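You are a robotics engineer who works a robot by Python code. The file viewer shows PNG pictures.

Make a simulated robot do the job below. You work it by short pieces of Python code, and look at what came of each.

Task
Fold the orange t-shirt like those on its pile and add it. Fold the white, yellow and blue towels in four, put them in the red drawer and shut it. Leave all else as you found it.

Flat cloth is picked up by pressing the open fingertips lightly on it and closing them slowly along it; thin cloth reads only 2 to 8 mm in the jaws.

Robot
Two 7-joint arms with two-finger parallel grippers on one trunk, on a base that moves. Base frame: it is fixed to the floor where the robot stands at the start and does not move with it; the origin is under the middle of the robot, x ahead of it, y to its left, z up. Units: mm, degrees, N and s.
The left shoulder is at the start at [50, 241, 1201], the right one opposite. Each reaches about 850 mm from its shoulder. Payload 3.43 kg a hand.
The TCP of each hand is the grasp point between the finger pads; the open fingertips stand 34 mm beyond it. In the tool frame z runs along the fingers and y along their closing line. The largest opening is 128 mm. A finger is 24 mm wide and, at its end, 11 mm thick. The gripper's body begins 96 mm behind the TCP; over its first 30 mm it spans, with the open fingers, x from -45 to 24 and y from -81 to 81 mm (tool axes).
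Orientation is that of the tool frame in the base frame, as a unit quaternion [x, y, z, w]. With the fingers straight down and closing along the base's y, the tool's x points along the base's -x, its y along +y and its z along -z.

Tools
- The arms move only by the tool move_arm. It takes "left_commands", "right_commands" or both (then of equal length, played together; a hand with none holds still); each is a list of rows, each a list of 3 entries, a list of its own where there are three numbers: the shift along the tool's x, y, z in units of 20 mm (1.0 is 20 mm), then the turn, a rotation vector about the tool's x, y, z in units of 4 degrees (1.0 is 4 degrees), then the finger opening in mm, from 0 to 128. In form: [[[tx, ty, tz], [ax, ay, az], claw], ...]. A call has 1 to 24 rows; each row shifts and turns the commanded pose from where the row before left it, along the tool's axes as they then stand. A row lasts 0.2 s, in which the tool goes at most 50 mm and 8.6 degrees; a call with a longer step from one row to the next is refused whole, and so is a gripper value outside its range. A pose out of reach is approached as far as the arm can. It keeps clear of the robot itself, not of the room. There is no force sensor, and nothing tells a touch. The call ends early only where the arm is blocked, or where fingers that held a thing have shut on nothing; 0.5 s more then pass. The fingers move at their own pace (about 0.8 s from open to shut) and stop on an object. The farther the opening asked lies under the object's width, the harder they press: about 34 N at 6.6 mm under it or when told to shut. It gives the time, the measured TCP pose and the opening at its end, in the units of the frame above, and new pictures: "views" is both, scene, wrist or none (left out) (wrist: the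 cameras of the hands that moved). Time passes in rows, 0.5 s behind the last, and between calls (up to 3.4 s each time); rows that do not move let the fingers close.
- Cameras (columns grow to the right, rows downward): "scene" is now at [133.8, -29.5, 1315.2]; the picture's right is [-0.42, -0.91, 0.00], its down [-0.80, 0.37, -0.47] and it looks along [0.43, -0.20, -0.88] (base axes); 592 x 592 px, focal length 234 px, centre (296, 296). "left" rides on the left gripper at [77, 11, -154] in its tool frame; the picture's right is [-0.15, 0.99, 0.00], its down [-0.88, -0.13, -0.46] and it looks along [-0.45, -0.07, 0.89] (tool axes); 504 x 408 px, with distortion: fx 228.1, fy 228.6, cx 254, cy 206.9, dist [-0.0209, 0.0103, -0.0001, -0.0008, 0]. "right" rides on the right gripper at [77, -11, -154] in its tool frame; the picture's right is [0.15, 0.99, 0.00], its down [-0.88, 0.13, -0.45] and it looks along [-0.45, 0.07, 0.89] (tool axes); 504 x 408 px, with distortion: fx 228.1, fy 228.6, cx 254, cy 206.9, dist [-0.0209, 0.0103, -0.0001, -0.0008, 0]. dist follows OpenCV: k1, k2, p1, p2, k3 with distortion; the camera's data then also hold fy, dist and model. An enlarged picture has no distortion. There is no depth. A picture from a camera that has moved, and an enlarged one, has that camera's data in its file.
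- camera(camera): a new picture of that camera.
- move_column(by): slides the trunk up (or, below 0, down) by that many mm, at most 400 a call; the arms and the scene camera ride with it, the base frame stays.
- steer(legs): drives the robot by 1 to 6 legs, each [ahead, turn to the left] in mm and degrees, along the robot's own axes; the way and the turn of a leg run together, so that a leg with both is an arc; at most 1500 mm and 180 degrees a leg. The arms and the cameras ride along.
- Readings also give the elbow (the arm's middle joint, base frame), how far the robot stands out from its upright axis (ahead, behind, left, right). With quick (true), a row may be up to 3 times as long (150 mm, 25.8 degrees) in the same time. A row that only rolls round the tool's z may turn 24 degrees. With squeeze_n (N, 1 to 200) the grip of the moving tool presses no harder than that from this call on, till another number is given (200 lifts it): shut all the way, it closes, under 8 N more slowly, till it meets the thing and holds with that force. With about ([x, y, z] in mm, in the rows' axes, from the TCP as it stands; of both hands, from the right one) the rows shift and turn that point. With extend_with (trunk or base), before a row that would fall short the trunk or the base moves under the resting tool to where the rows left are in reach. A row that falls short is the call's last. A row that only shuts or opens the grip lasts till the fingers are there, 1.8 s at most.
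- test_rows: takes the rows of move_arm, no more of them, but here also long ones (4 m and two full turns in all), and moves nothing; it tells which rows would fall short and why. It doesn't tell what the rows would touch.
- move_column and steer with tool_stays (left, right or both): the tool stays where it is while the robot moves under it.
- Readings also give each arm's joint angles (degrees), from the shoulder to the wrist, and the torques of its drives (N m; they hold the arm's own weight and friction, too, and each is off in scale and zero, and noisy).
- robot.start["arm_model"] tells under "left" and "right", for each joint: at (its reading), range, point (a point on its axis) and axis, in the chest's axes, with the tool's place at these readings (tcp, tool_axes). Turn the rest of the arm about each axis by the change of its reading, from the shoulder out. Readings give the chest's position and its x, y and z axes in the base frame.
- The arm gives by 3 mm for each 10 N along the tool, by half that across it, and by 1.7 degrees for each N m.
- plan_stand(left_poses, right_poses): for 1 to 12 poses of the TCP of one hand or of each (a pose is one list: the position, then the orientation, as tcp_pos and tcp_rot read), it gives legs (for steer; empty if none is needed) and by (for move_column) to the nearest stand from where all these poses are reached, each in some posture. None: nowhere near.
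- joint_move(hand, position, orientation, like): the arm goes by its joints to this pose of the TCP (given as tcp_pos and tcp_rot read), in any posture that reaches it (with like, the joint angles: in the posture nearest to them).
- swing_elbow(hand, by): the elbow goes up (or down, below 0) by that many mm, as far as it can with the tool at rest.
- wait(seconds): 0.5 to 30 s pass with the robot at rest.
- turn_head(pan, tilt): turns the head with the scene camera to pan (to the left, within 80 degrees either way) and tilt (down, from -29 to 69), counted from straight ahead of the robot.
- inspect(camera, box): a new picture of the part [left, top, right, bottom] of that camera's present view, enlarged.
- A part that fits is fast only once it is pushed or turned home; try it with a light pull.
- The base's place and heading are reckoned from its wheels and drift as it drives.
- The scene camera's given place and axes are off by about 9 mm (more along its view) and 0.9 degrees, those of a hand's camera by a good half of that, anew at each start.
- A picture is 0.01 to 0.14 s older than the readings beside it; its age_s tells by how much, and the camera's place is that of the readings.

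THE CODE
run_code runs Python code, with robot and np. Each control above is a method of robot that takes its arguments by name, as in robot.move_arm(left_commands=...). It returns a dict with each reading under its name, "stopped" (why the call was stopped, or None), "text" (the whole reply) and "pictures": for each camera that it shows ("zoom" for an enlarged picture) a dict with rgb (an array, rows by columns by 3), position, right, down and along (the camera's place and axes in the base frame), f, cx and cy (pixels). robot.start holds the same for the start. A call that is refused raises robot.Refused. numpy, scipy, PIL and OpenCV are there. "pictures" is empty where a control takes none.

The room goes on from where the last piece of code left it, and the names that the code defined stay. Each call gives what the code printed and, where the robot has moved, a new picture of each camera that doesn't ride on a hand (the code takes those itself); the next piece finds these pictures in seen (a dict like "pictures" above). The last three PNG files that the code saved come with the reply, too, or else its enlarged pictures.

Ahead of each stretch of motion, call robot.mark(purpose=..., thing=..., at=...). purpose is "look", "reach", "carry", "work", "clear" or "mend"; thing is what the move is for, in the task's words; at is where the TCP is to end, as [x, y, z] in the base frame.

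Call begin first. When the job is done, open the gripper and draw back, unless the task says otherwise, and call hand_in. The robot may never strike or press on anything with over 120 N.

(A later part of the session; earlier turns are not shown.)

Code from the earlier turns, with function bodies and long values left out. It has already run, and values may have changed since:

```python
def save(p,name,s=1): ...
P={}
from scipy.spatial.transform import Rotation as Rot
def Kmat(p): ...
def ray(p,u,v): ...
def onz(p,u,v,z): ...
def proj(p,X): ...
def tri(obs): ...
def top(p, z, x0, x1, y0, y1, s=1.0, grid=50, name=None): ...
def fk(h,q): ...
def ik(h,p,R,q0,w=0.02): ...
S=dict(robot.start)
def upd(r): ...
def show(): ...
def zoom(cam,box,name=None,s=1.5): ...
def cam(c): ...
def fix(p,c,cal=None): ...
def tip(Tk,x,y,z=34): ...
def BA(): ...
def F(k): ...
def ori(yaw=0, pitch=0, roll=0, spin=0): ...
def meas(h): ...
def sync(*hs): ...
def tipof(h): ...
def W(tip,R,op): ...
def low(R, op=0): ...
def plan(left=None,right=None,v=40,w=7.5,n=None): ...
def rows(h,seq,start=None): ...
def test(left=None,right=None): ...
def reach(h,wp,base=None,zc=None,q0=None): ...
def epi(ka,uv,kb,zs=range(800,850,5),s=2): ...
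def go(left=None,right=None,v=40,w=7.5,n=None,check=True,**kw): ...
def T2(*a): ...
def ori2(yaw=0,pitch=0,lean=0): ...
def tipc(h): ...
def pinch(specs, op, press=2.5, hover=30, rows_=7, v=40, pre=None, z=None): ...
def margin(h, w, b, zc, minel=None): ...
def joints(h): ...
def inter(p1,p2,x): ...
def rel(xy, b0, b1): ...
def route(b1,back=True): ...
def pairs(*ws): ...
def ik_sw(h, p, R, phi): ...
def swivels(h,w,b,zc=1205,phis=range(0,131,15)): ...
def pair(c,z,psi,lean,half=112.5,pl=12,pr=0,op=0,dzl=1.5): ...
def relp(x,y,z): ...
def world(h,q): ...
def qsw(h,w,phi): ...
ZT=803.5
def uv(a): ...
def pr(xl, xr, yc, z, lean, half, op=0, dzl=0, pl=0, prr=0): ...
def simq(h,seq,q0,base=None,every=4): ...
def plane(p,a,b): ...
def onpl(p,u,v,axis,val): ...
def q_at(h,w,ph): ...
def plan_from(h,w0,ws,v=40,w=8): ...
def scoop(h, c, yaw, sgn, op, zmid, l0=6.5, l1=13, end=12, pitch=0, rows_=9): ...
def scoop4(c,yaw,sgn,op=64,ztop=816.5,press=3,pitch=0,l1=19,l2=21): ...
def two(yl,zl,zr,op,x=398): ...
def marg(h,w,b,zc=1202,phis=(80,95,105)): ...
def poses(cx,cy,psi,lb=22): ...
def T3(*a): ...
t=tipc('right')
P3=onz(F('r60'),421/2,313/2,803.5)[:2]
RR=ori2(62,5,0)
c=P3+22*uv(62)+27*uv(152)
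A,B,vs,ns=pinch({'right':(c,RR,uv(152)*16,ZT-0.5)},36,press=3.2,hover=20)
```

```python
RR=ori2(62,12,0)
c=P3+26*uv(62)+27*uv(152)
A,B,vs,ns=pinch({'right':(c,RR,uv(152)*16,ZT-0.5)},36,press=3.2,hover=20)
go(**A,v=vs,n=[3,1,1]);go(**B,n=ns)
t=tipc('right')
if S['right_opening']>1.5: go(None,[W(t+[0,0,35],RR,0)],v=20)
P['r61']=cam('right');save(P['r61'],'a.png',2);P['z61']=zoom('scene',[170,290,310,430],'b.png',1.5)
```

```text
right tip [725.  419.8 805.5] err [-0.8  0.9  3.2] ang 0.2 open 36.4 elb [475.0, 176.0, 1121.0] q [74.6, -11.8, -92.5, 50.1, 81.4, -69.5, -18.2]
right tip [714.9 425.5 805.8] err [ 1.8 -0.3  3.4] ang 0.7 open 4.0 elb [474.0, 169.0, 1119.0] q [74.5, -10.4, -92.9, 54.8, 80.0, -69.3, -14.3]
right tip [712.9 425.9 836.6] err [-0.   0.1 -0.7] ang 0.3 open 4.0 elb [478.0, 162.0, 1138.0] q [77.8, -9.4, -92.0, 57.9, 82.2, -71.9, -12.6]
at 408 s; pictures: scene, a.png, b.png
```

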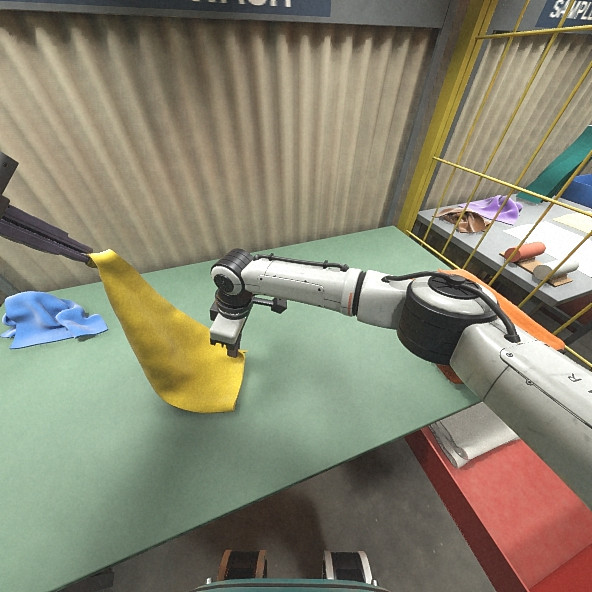

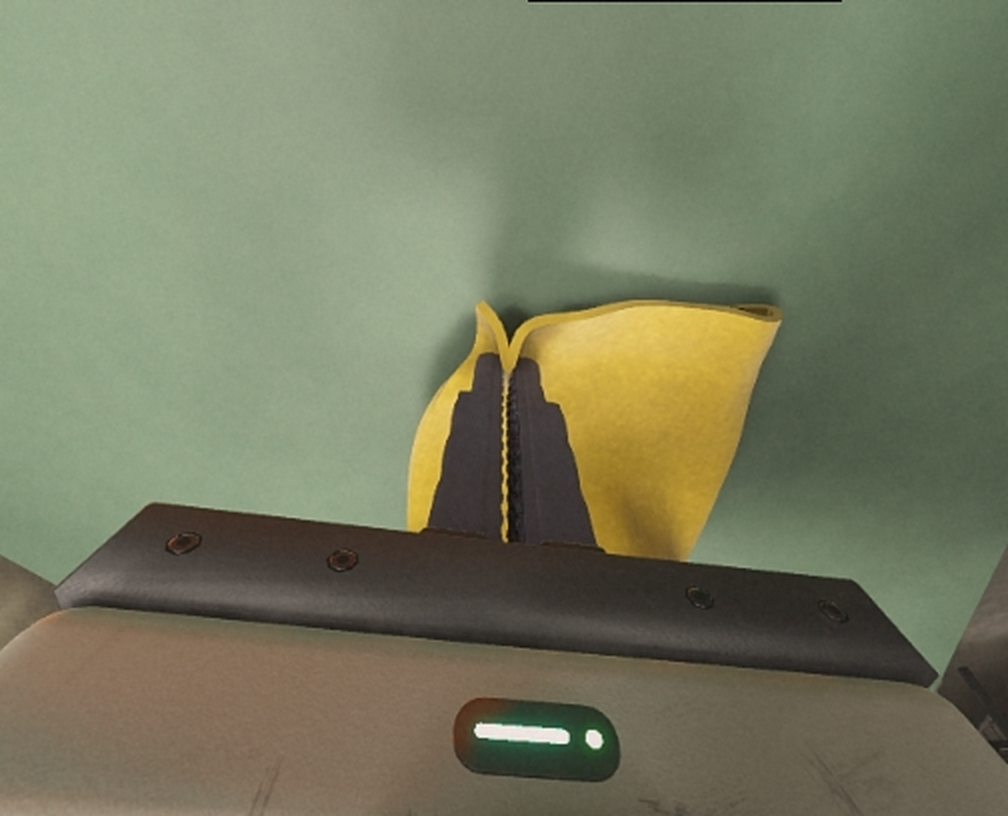

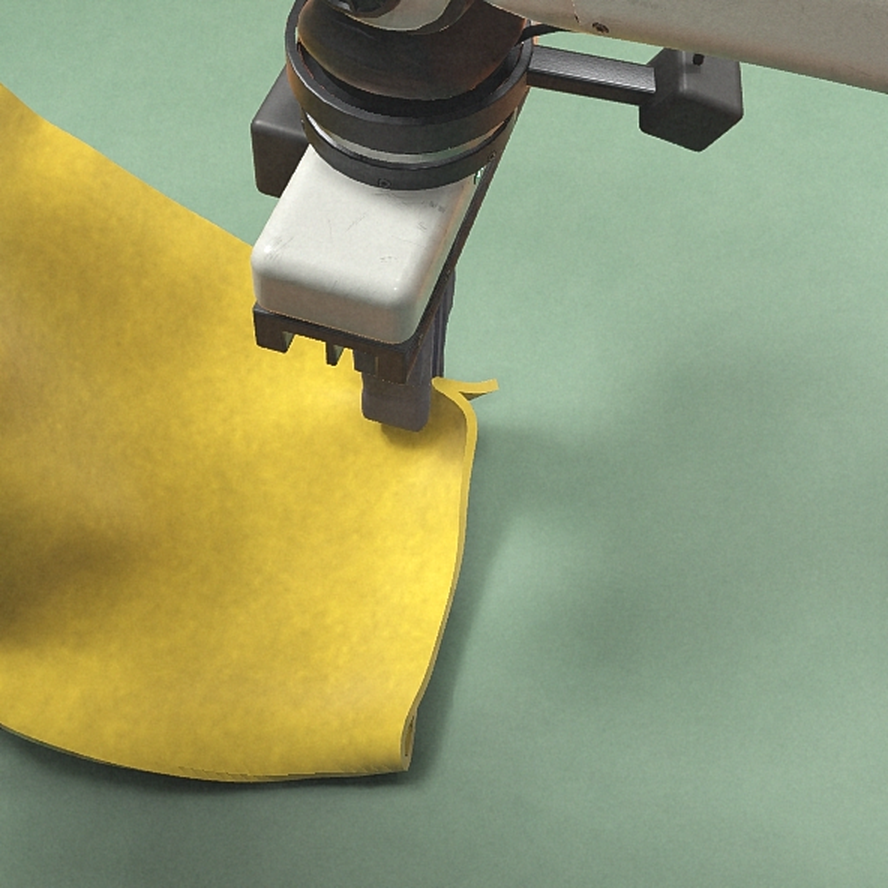

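```python
PSI=-15.;E_=uv(PSI);N_=uv(PSI+90);C0=np.array([593,464.])
def pq(dl,dr,z,lean,hl,hr=None,op=0,dzl=0,pl=0,prr=0):
    # dl, dr: ahead of the line through C0; hl, hr: to the left / right of C0; lean>0: fingers point away from the robot
    hr=hl if hr is None else hr
    return W((*(C0+E_*dl+N_*hl),z+dzl),ori2(PSI-90,pl,lean),op),W((*(C0+E_*dr-N_*hr),z),ori2(PSI+90,prr,-lean),op)
wl,wr=pq(0,0,1095,20,192)
Lw=[W((750,625,1120),ori2(-118,-3,30),0),W((690,645,1110),ori2(-110,-1,25),0),wl]
Rw=[W((680,375,970),ori2(66,9,-5),0),W((610,310,1075),ori2(72,4,-14),0),wr]
for h,w in(('left',Lw),('right',Rw)): reach(h,w,base=[203.5,433.3,-18.3])
robot.mark(purpose='work',thing='yellow towel, spread it',at=[float(a) for a in wr[0]])
go(Lw,Rw,v=[28,28,20],w=7)
P['s62']=cam('scene');P['l62']=cam('left');P['r62']=cam('right')
save(P['s62'],'a.png',2);save(P['l62'],'b.png',2);save(P['r62'],'c.png',2)
```

```text
left [ 734.2  631.4 1149.4] err 0.0 q [114.  80. -85. 121.  90. -89. -58.] elb [ 483.4  912.9 1233.7]
left [ 676.3  649.4 1140.8] err 0.0 q [117.  85. -83. 129.  95. -97. -47.] elb [ 463.1  924.6 1226.4]
left [ 631.5  652.5 1126.9] err 0.0 q [ 118.   86.  -82.  135.  101. -101.  -37.] elb [ 455.5  928.5 1223.2]
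right [ 675.2  371.3 1003.5] err 0.0 q [ 92.   2. -86.  80.  87. -85.  -7.] elb [ 472.4   98.4 1213. ]
right [ 601.5  310.3 1107.9] err 0.0 q [104.  15. -80. 103.  92. -96.  -2.] elb [ 435.7   37.2 1278.2]
right [ 532.1  281.6 1126.9] err 0.0 q [ 109.   22.  -77.  121.   95. -100.    7.] elb [ 408.8    9.1 1301. ]
left tip [ 643.4  649.3 1094.4] err [ 0.7 -0.2 -0.5] ang 0.1 open 2.9 elb [457.0, 928.0, 1222.0] q [115.2, 86.3, -79.6, 134.8, 100.6, -101.8, -37.3]
right tip [ 542.9  278.3 1094. ] err [-0.4 -0.4 -0.9] ang 0.3 open 4.0 elb [409.0, 8.0, 1299.0] q [108.4, 21.9, -76.6, 121.2, 95.3, -100.5, 6.8]
at 412 s; pictures: scene, a.png, b.png, c.png
```

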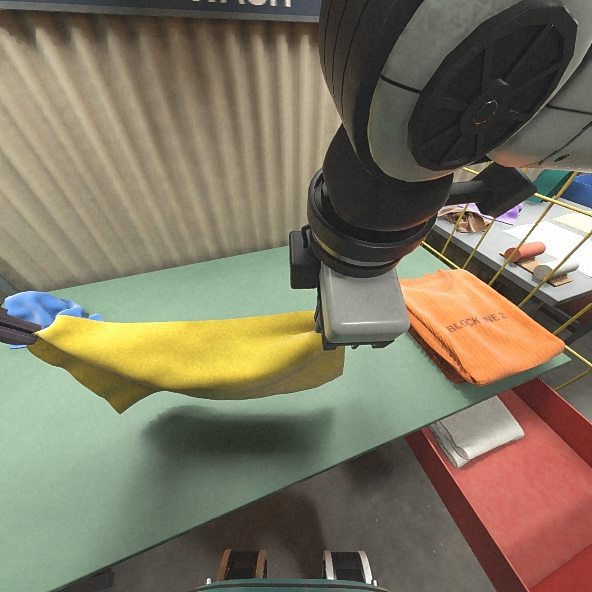

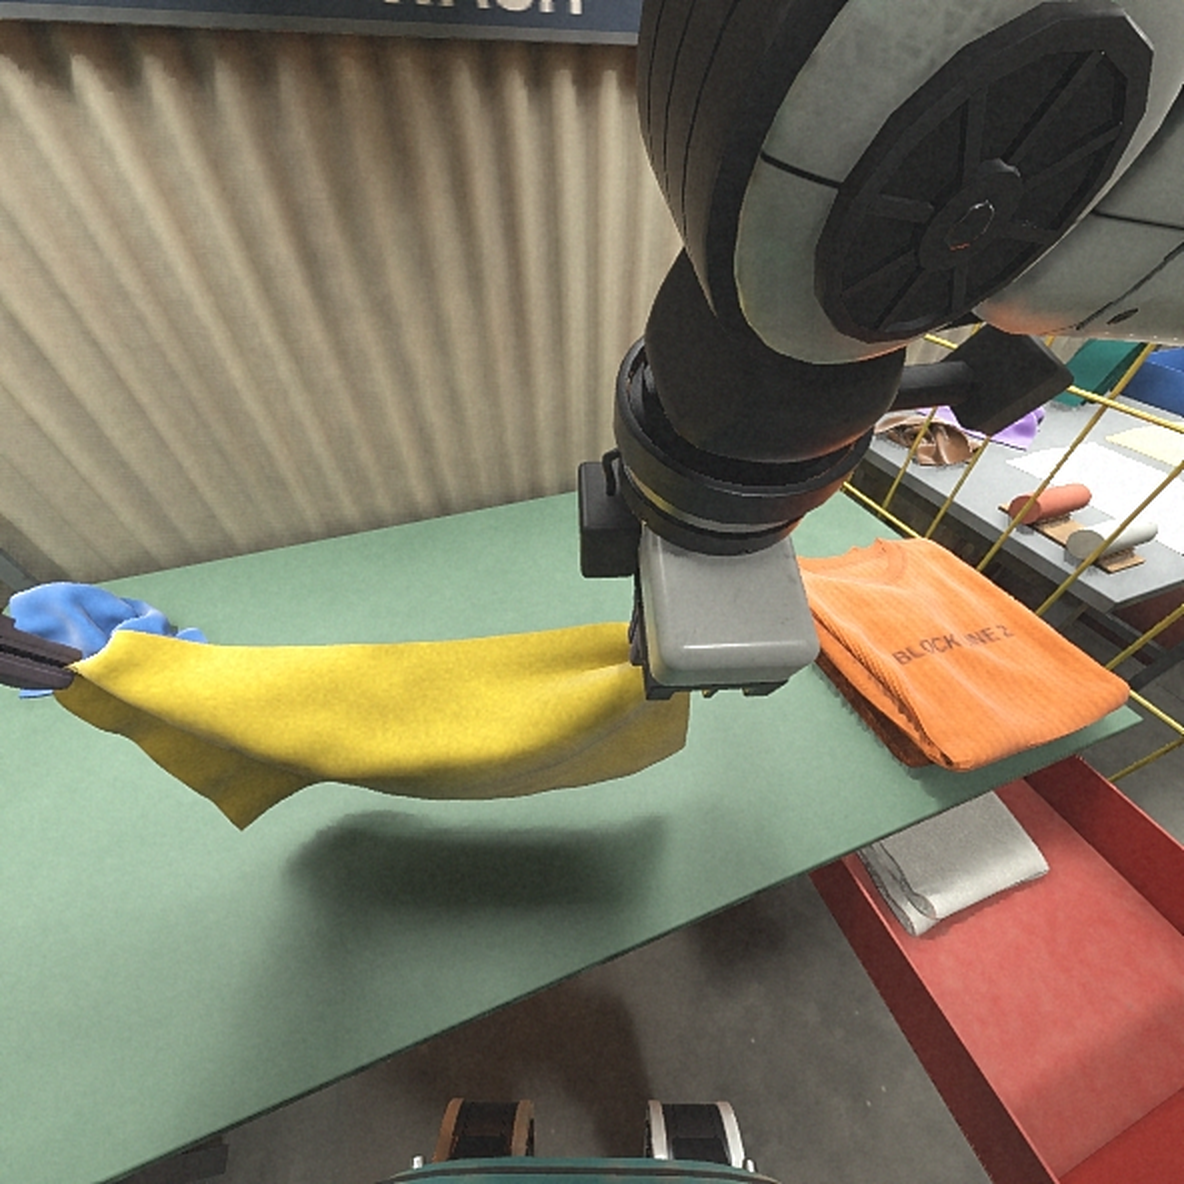

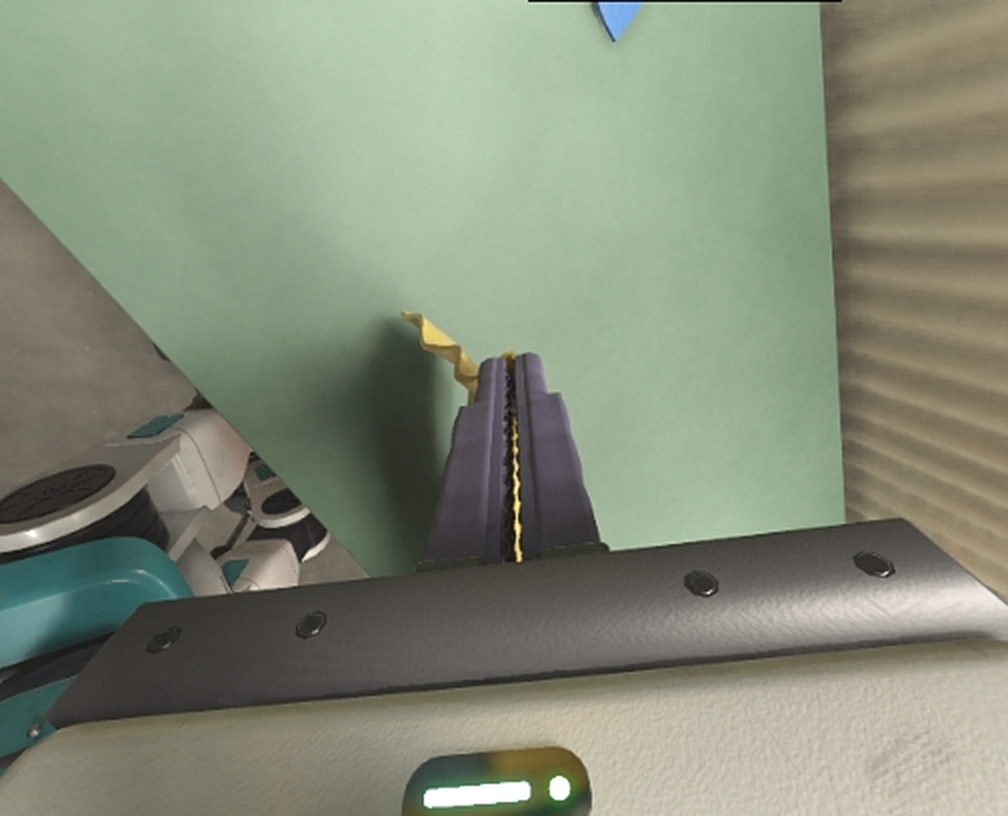

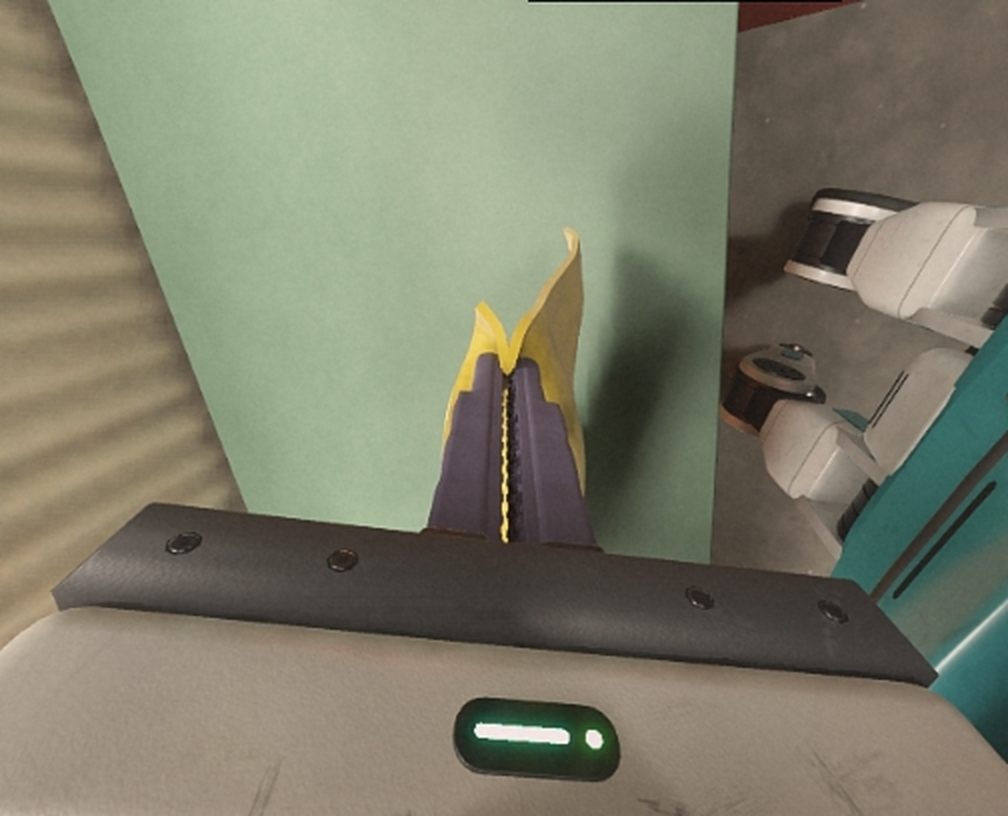

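```python
def loc(X): X=np.array(X,float);return np.round([(X[:2]-C0)@E_,(X[:2]-C0)@N_,*X[2:]],0)
a=T2(('s62',242,830),('l62',402,314));b_=T2(('s62',686,742),('r62',570,230));print(a,loc(a[0]),b_,loc(b_[0]))
ws=[pq(-8,-8,1068,18,203),pq(35,35,1015,14,203),pq(115,115,945,7,203),pq(185,185,893,0,203)]
Lw,Rw=pairs(*ws)
robot.mark(purpose='work',thing='yellow towel, lay it flat',at=[float(a) for a in Rw[-1][0]])
go(Lw,Rw,v=[12,24,30,26])
P['s63']=cam('scene');P['l63']=cam('left');P['r63']=cam('right')
save(P['s63'],'a.png',2);save(P['l63'],'b.png',2);save(P['r63'],'c.png',2)
```

```text
(array([620.3, 644.3, 868.4]), [0.7, 0.7]) [-20. 181. 868.] (array([547.8, 221.3, 918.9]), [0.4, 0.4]) [  19. -246.  919.]
left tip [823.8 611.7 892.5] err [-0.4 -0.6 -0.5] ang 0.2 open 2.9 elb [596.0, 802.0, 1207.0] q [92.3, 52.2, -101.1, 78.0, 93.3, -81.3, -61.3]
right tip [718.9 219.9 892.1] err [-0.4 -0.  -0.9] ang 0.2 open 4.0 elb [460.0, 67.0, 1178.0] q [85.5, 8.4, -90.1, 61.3, 86.2, -87.1, -40.4]
at 416 s; pictures: scene, a.png, b.png, c.png
```

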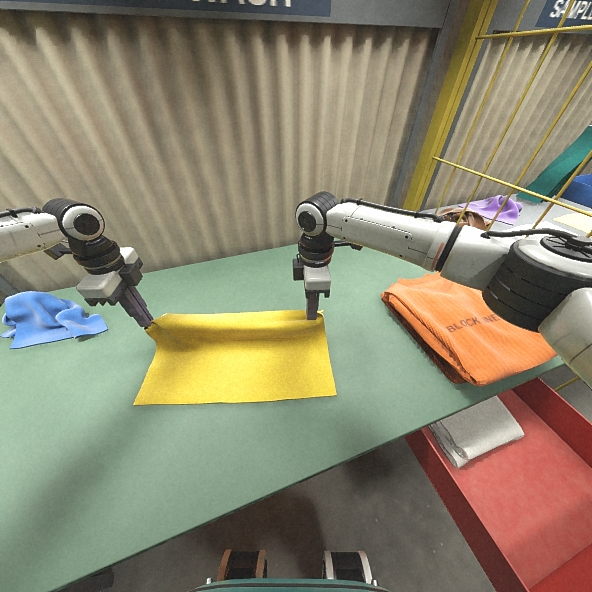

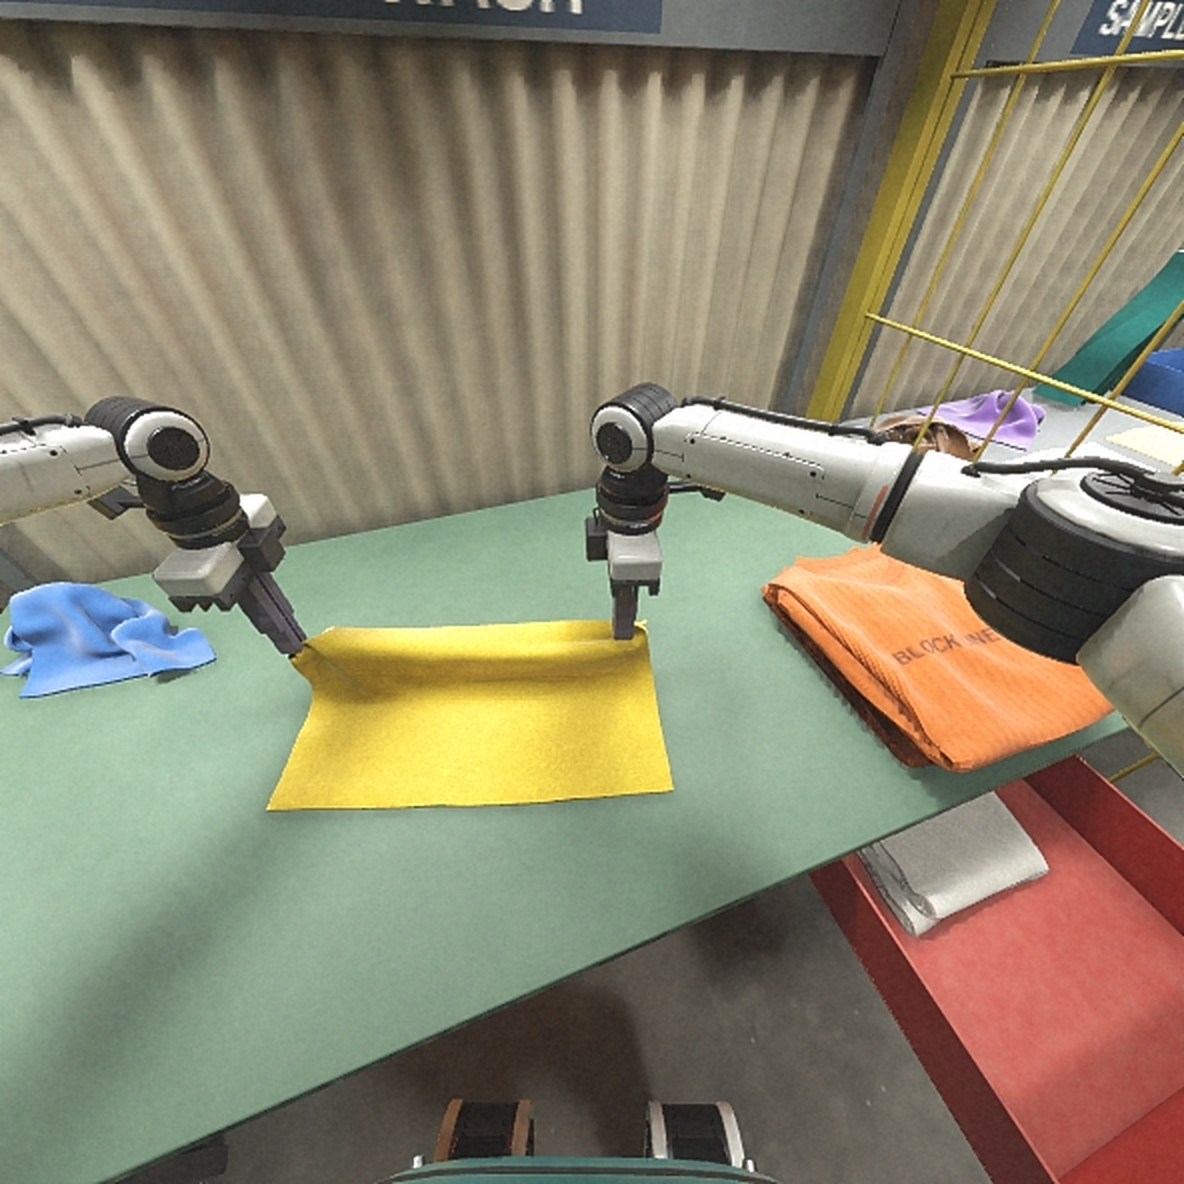

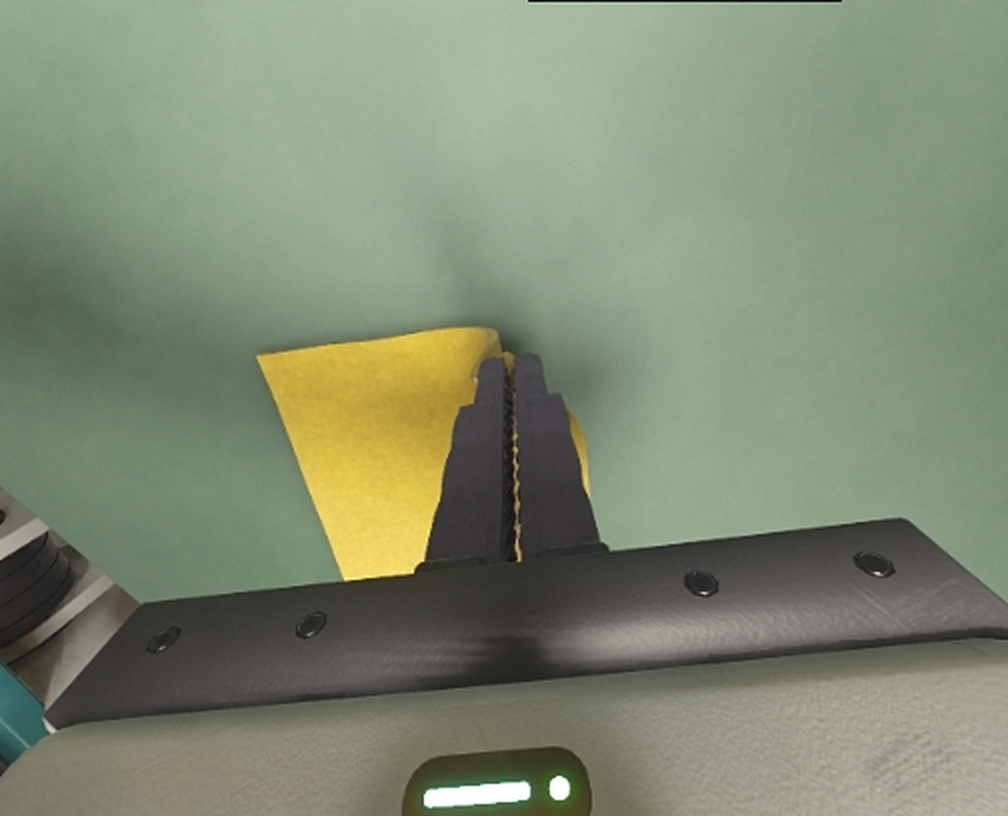

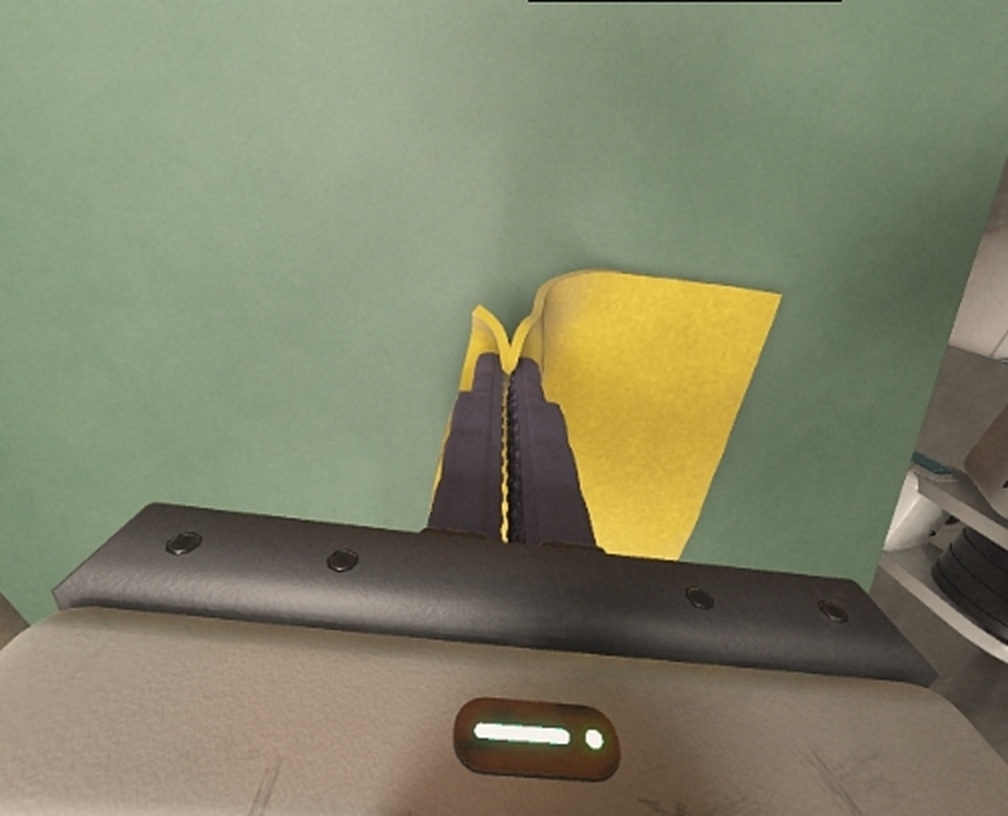

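```python
def Lc(p):
    q=dict(p);M=Rot.from_euler('z',-PSI,degrees=True)
    q['position']=M.apply(np.array(p['position'])-[*C0,0])
    for k in('right','down','along'): q[k]=M.apply(p[k])
    return q
print('left',loc(onz(F('l63'),256/2,356/2,803.5)),loc(onz(F('s63'),267/2,810/2,803.5)))
print('right',loc(onz(F('r63'),782/2,295/2,803.5)),loc(onz(F('s63'),674/2,791/2,803.5)))
print('mid',loc(onz(F('s63'),470/2,805/2,803.5)))
P['z63']=zoom('scene',[120,250,360,490]);top(Lc(F('z63')),803.5,-60,280,-280,260,1.9,50,'a.png')
P['rz63']=zoom('right',[215,120,335,220],'b.png',2);P['lz63']=zoom('left',[200,140,320,240],'c.png',2)
```

```text
left [ 21. 206. 804.] [ 24. 209. 804.]
right [  21. -246.  804.] [  20. -249.  804.]
mid [ 17. -17. 804.]
at 416 s; pictures: a.png, b.png, c.png
```

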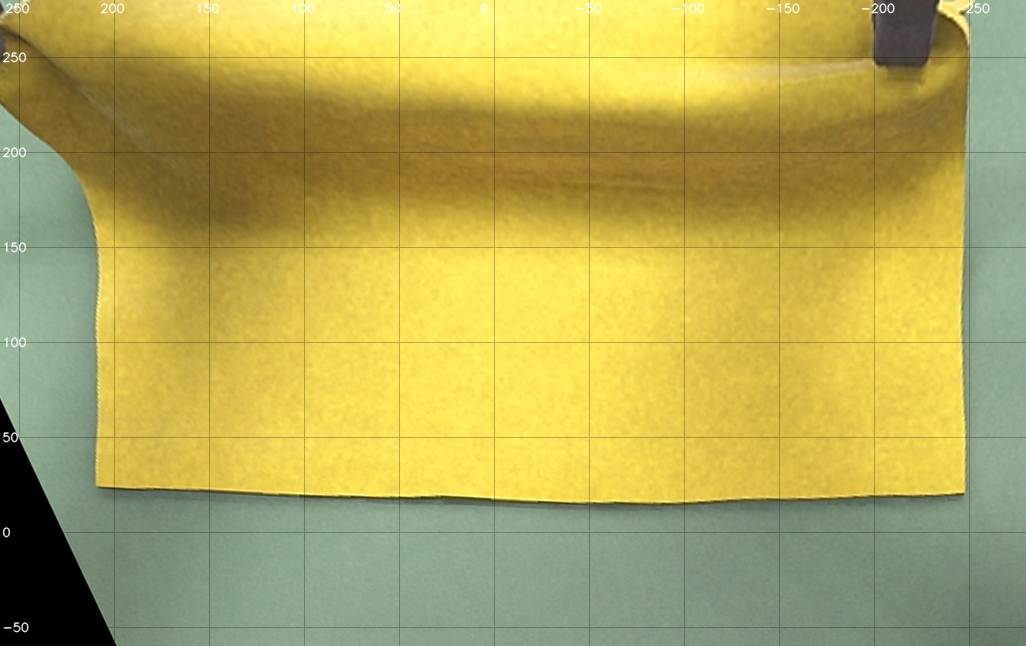

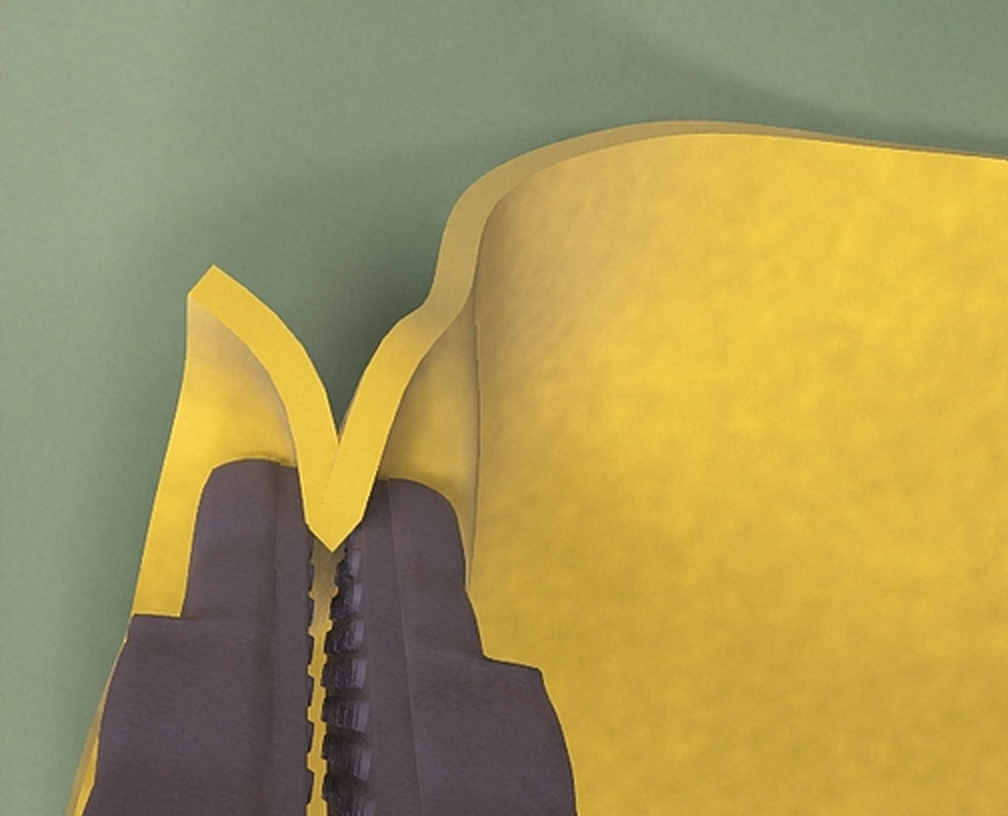

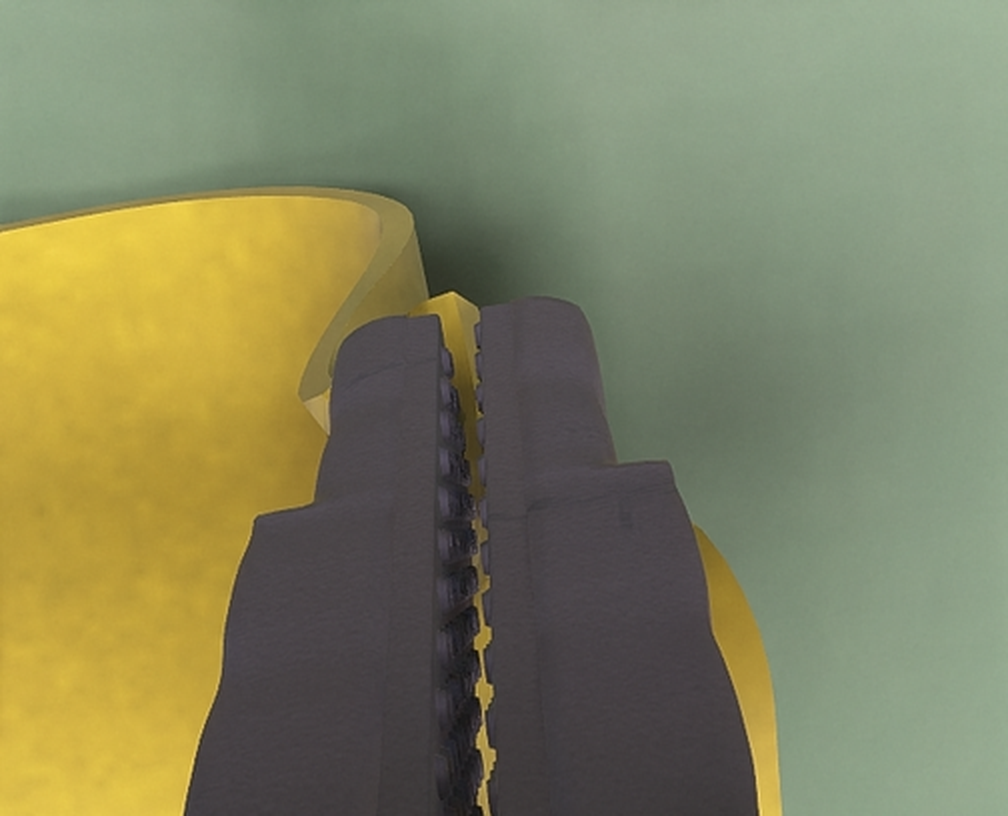

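```python
ws=[pq(150,150,902,9,200,213),pq(110,110,878,20,200,214),pq(86,86,830,30,200,214)]
Lw,Rw=pairs(*ws)
robot.mark(purpose='work',thing='yellow towel, first fold',at=[float(a) for a in Rw[-1][0]])
go(Lw,Rw,v=[20,22,18])
P['l64']=cam('left');P['r64']=cam('right');P['z64']=zoom('scene',[120,250,360,490],'a.png',1.7)
top(Lc(F('l64')),815,-20,200,100,260,4,25,'b.png');top(Lc(F('r64')),815,-20,200,-290,-130,4,25,'c.png');
```

```text
left tip [727.8 634.6 829.4] err [ 0.1 -0.3 -0.5] ang 0.3 open 2.5 elb [478.0, 918.0, 1184.0] q [79.0, 82.5, -108.9, 127.7, 39.7, -52.7, -21.9]
right tip [620.6 236.3 829.7] err [ 0.1  1.2 -0.1] ang 0.5 open 3.6 elb [409.0, -8.0, 1143.0] q [79.5, 24.8, -106.6, 116.7, 41.4, -78.9, 8.7]
at 418 s; pictures: scene, a.png, b.png, c.png
```

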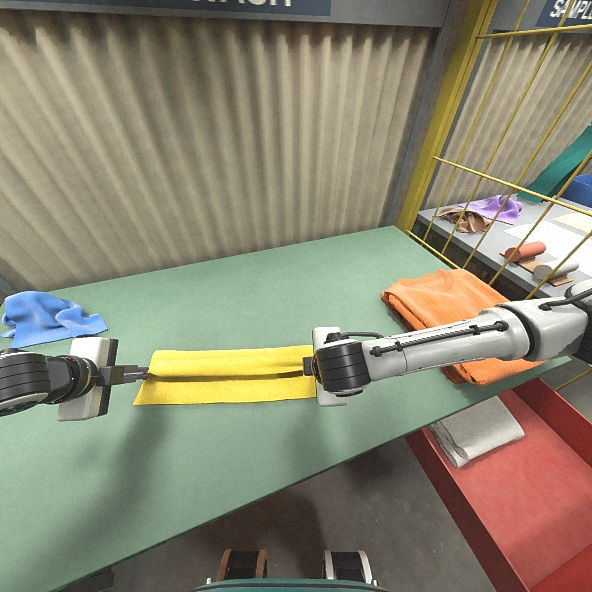

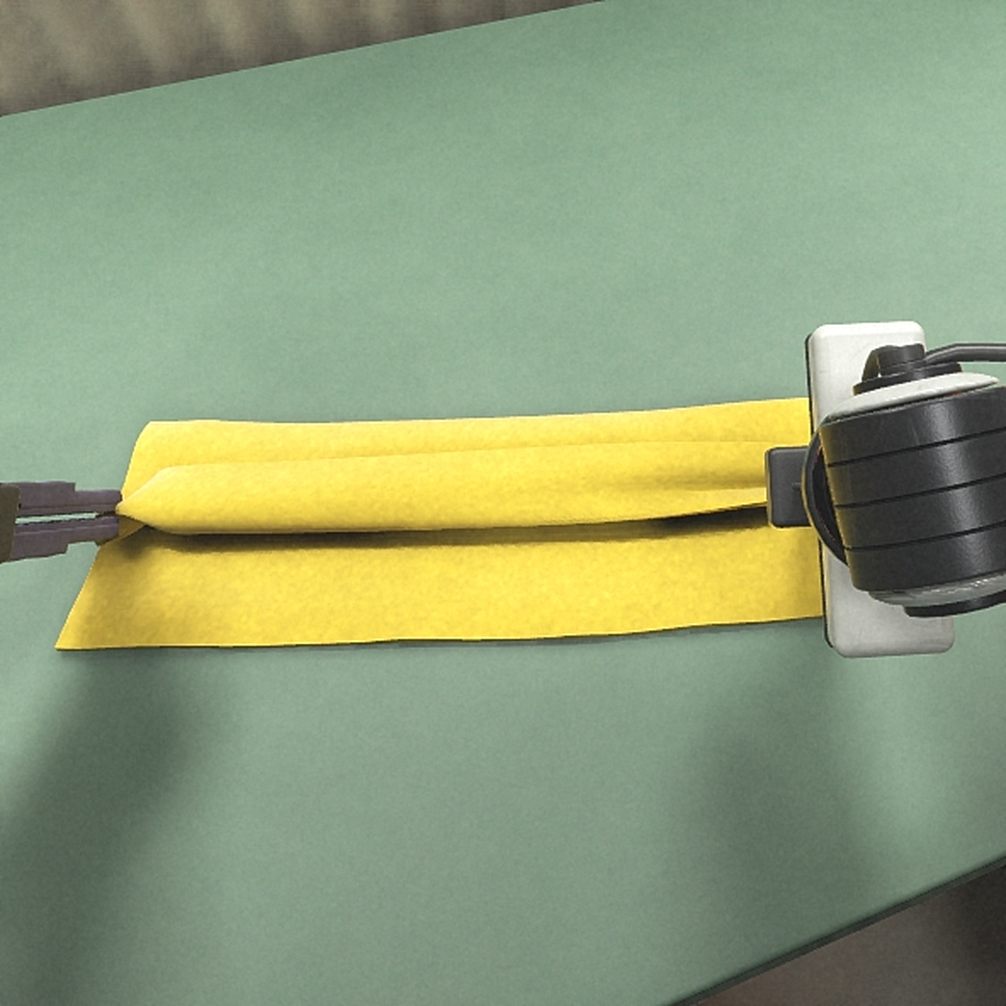

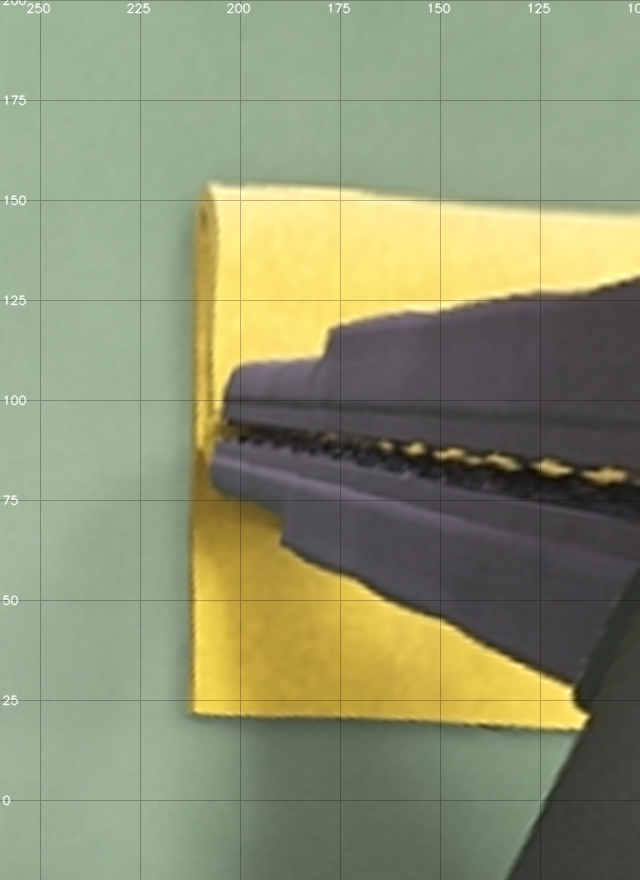

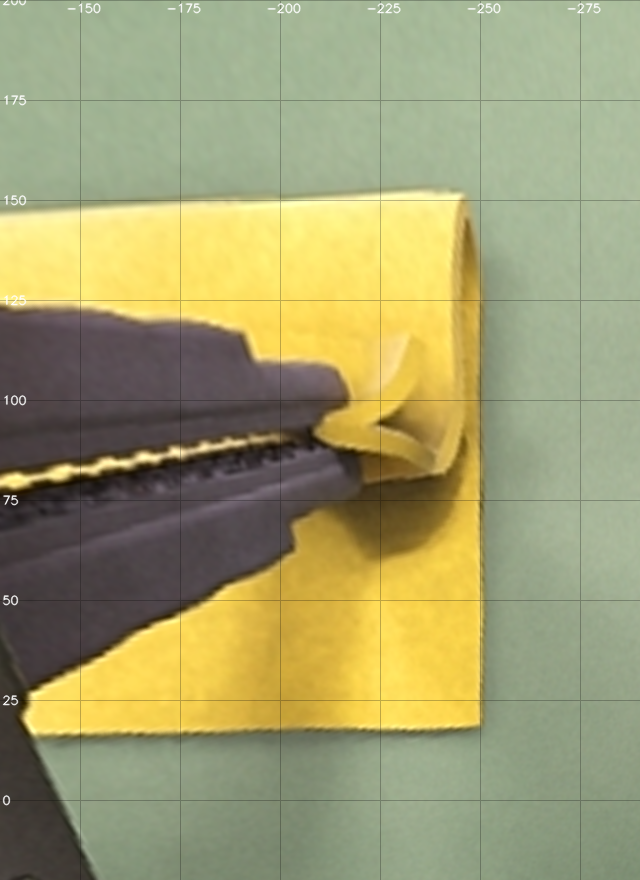

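```python
ws=[pq(85,85,828,30,199,212),pq(80,80,832,30,199,212,op=32),pq(40,40,890,15,199,212,op=46)]
Lw,Rw=pairs(*ws)
robot.mark(purpose='clear',thing='yellow towel',at=[float(a) for a in Rw[-1][0]])
go(Lw,Rw,v=[10,10,22],n=[1,4,3])
P['l65']=cam('left');P['r65']=cam('right');P['z65']=zoom('scene',[120,250,360,490],'a.png',1.7)
top(Lc(F('l65')),808,-20,200,100,260,4,25,'b.png');top(Lc(F('r65')),808,-20,200,-290,-130,4,25,'c.png');
```

```text
left tip [682.8 645.6 890. ] err [-0.1 -0.2  0.1] ang 0.3 open 46.1 elb [469.0, 923.0, 1197.0] q [88.6, 84.8, -99.6, 130.0, 71.2, -72.1, -38.1]
right tip [576.3 248.8 889.4] err [-0.6  0.1 -0.6] ang 0.3 open 45.7 elb [410.0, -14.0, 1179.0] q [86.0, 26.1, -96.1, 118.6, 67.8, -85.2, 0.7]
at 421 s; pictures: scene, a.png, b.png, c.png
```

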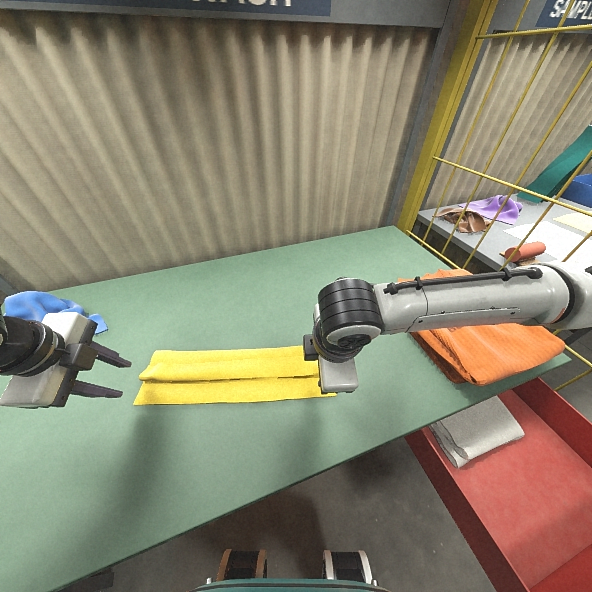

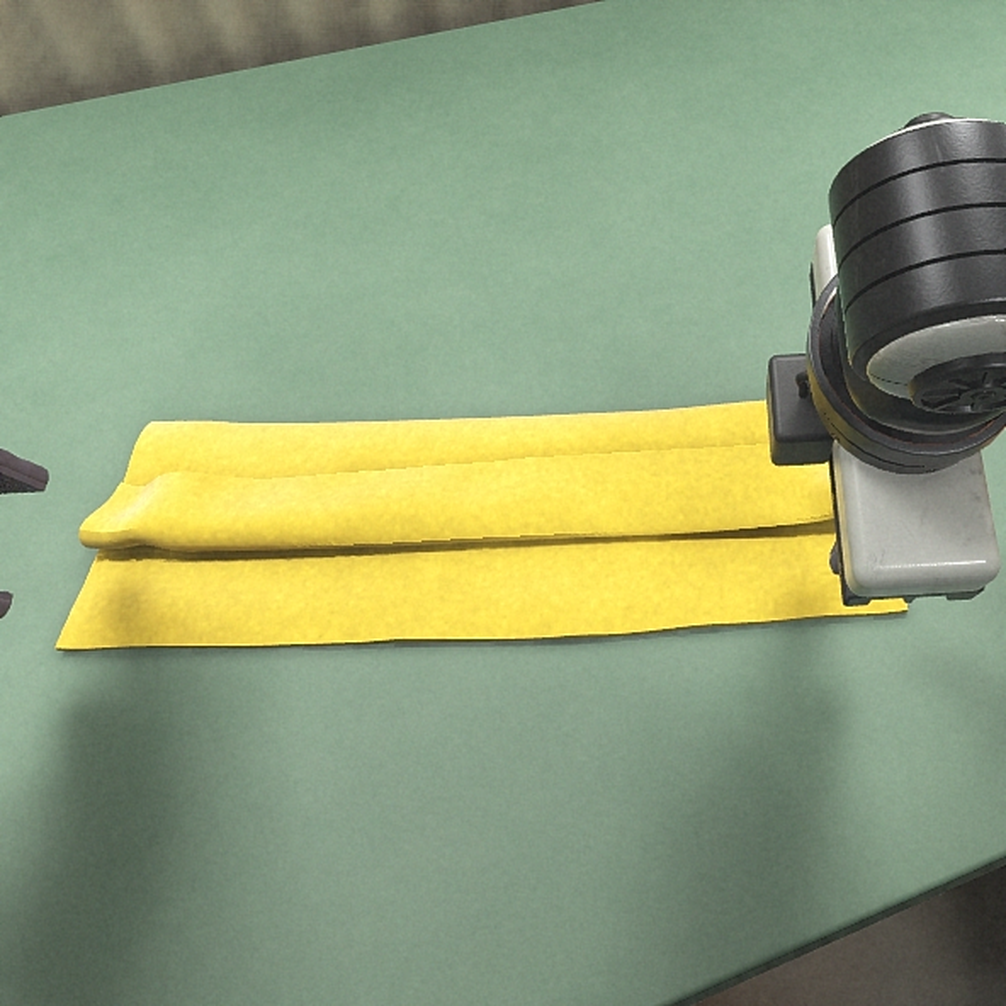

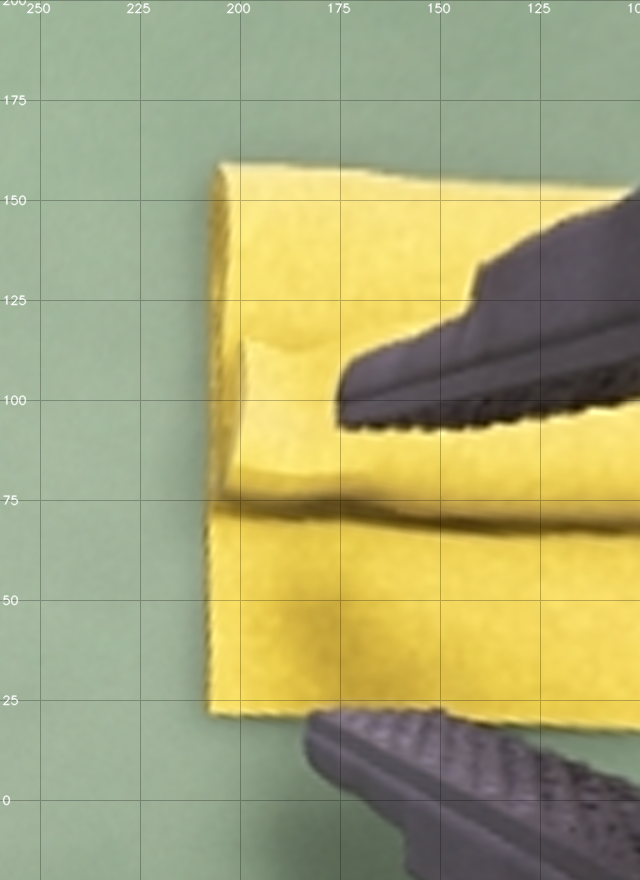

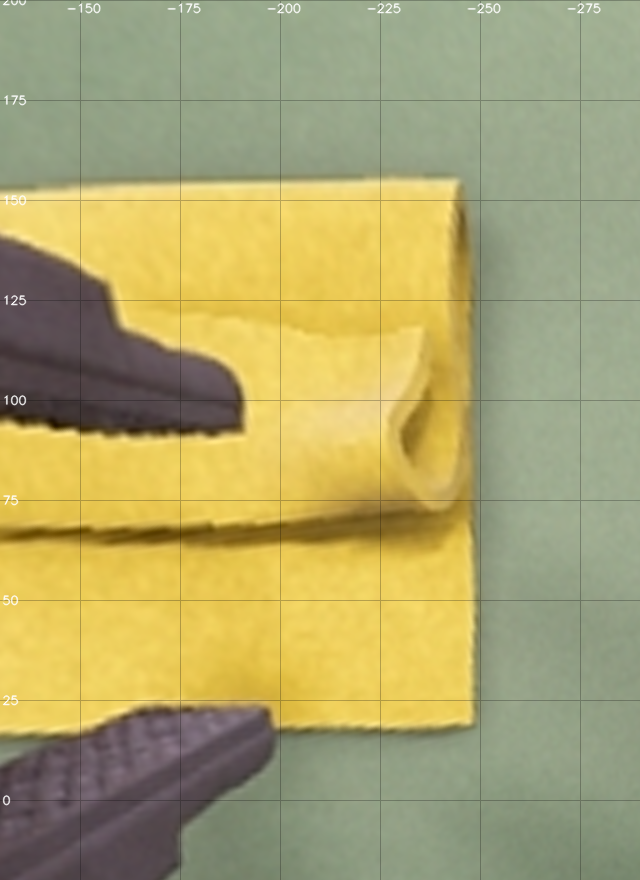

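```python
ws=[pq(98,98,850,4,170,205,op=4),pq(107,107,816,0,168,205,op=4),pq(45,45,815,0,168,205,op=4),pq(15,15,822,0,168,205,op=4),pq(5,5,885,6,185,215,op=30)]
Lw,Rw=pairs(*ws)
robot.mark(purpose='mend',thing='yellow towel, turned-back edge',at=[float(a) for a in Rw[2][0]])
go(Lw,Rw,v=[25,14,13,16,26])
P['l66']=cam('left');P['r66']=cam('right');P['z66']=zoom('scene',[120,250,360,490],'a.png',1.7)
top(Lc(F('l66')),808,-20,200,100,260,4,25,'b.png');top(Lc(F('r66')),808,-20,200,-290,-130,4,25,'c.png');
```

```text
left tip [646.1 641.5 884.4] err [ 0.4 -0.  -0.6] ang 0.2 open 30.2 elb [486.0, 913.0, 1200.0] q [91.9, 81.3, -102.7, 129.7, 78.3, -78.0, -36.8]
right tip [542.  255.4 884.6] err [-0.1  0.4 -0.4] ang 0.3 open 30.2 elb [407.0, -16.0, 1177.0] q [85.4, 26.7, -94.7, 117.3, 77.3, -85.8, -2.0]
at 425 s; pictures: scene, a.png, b.png, c.png
```

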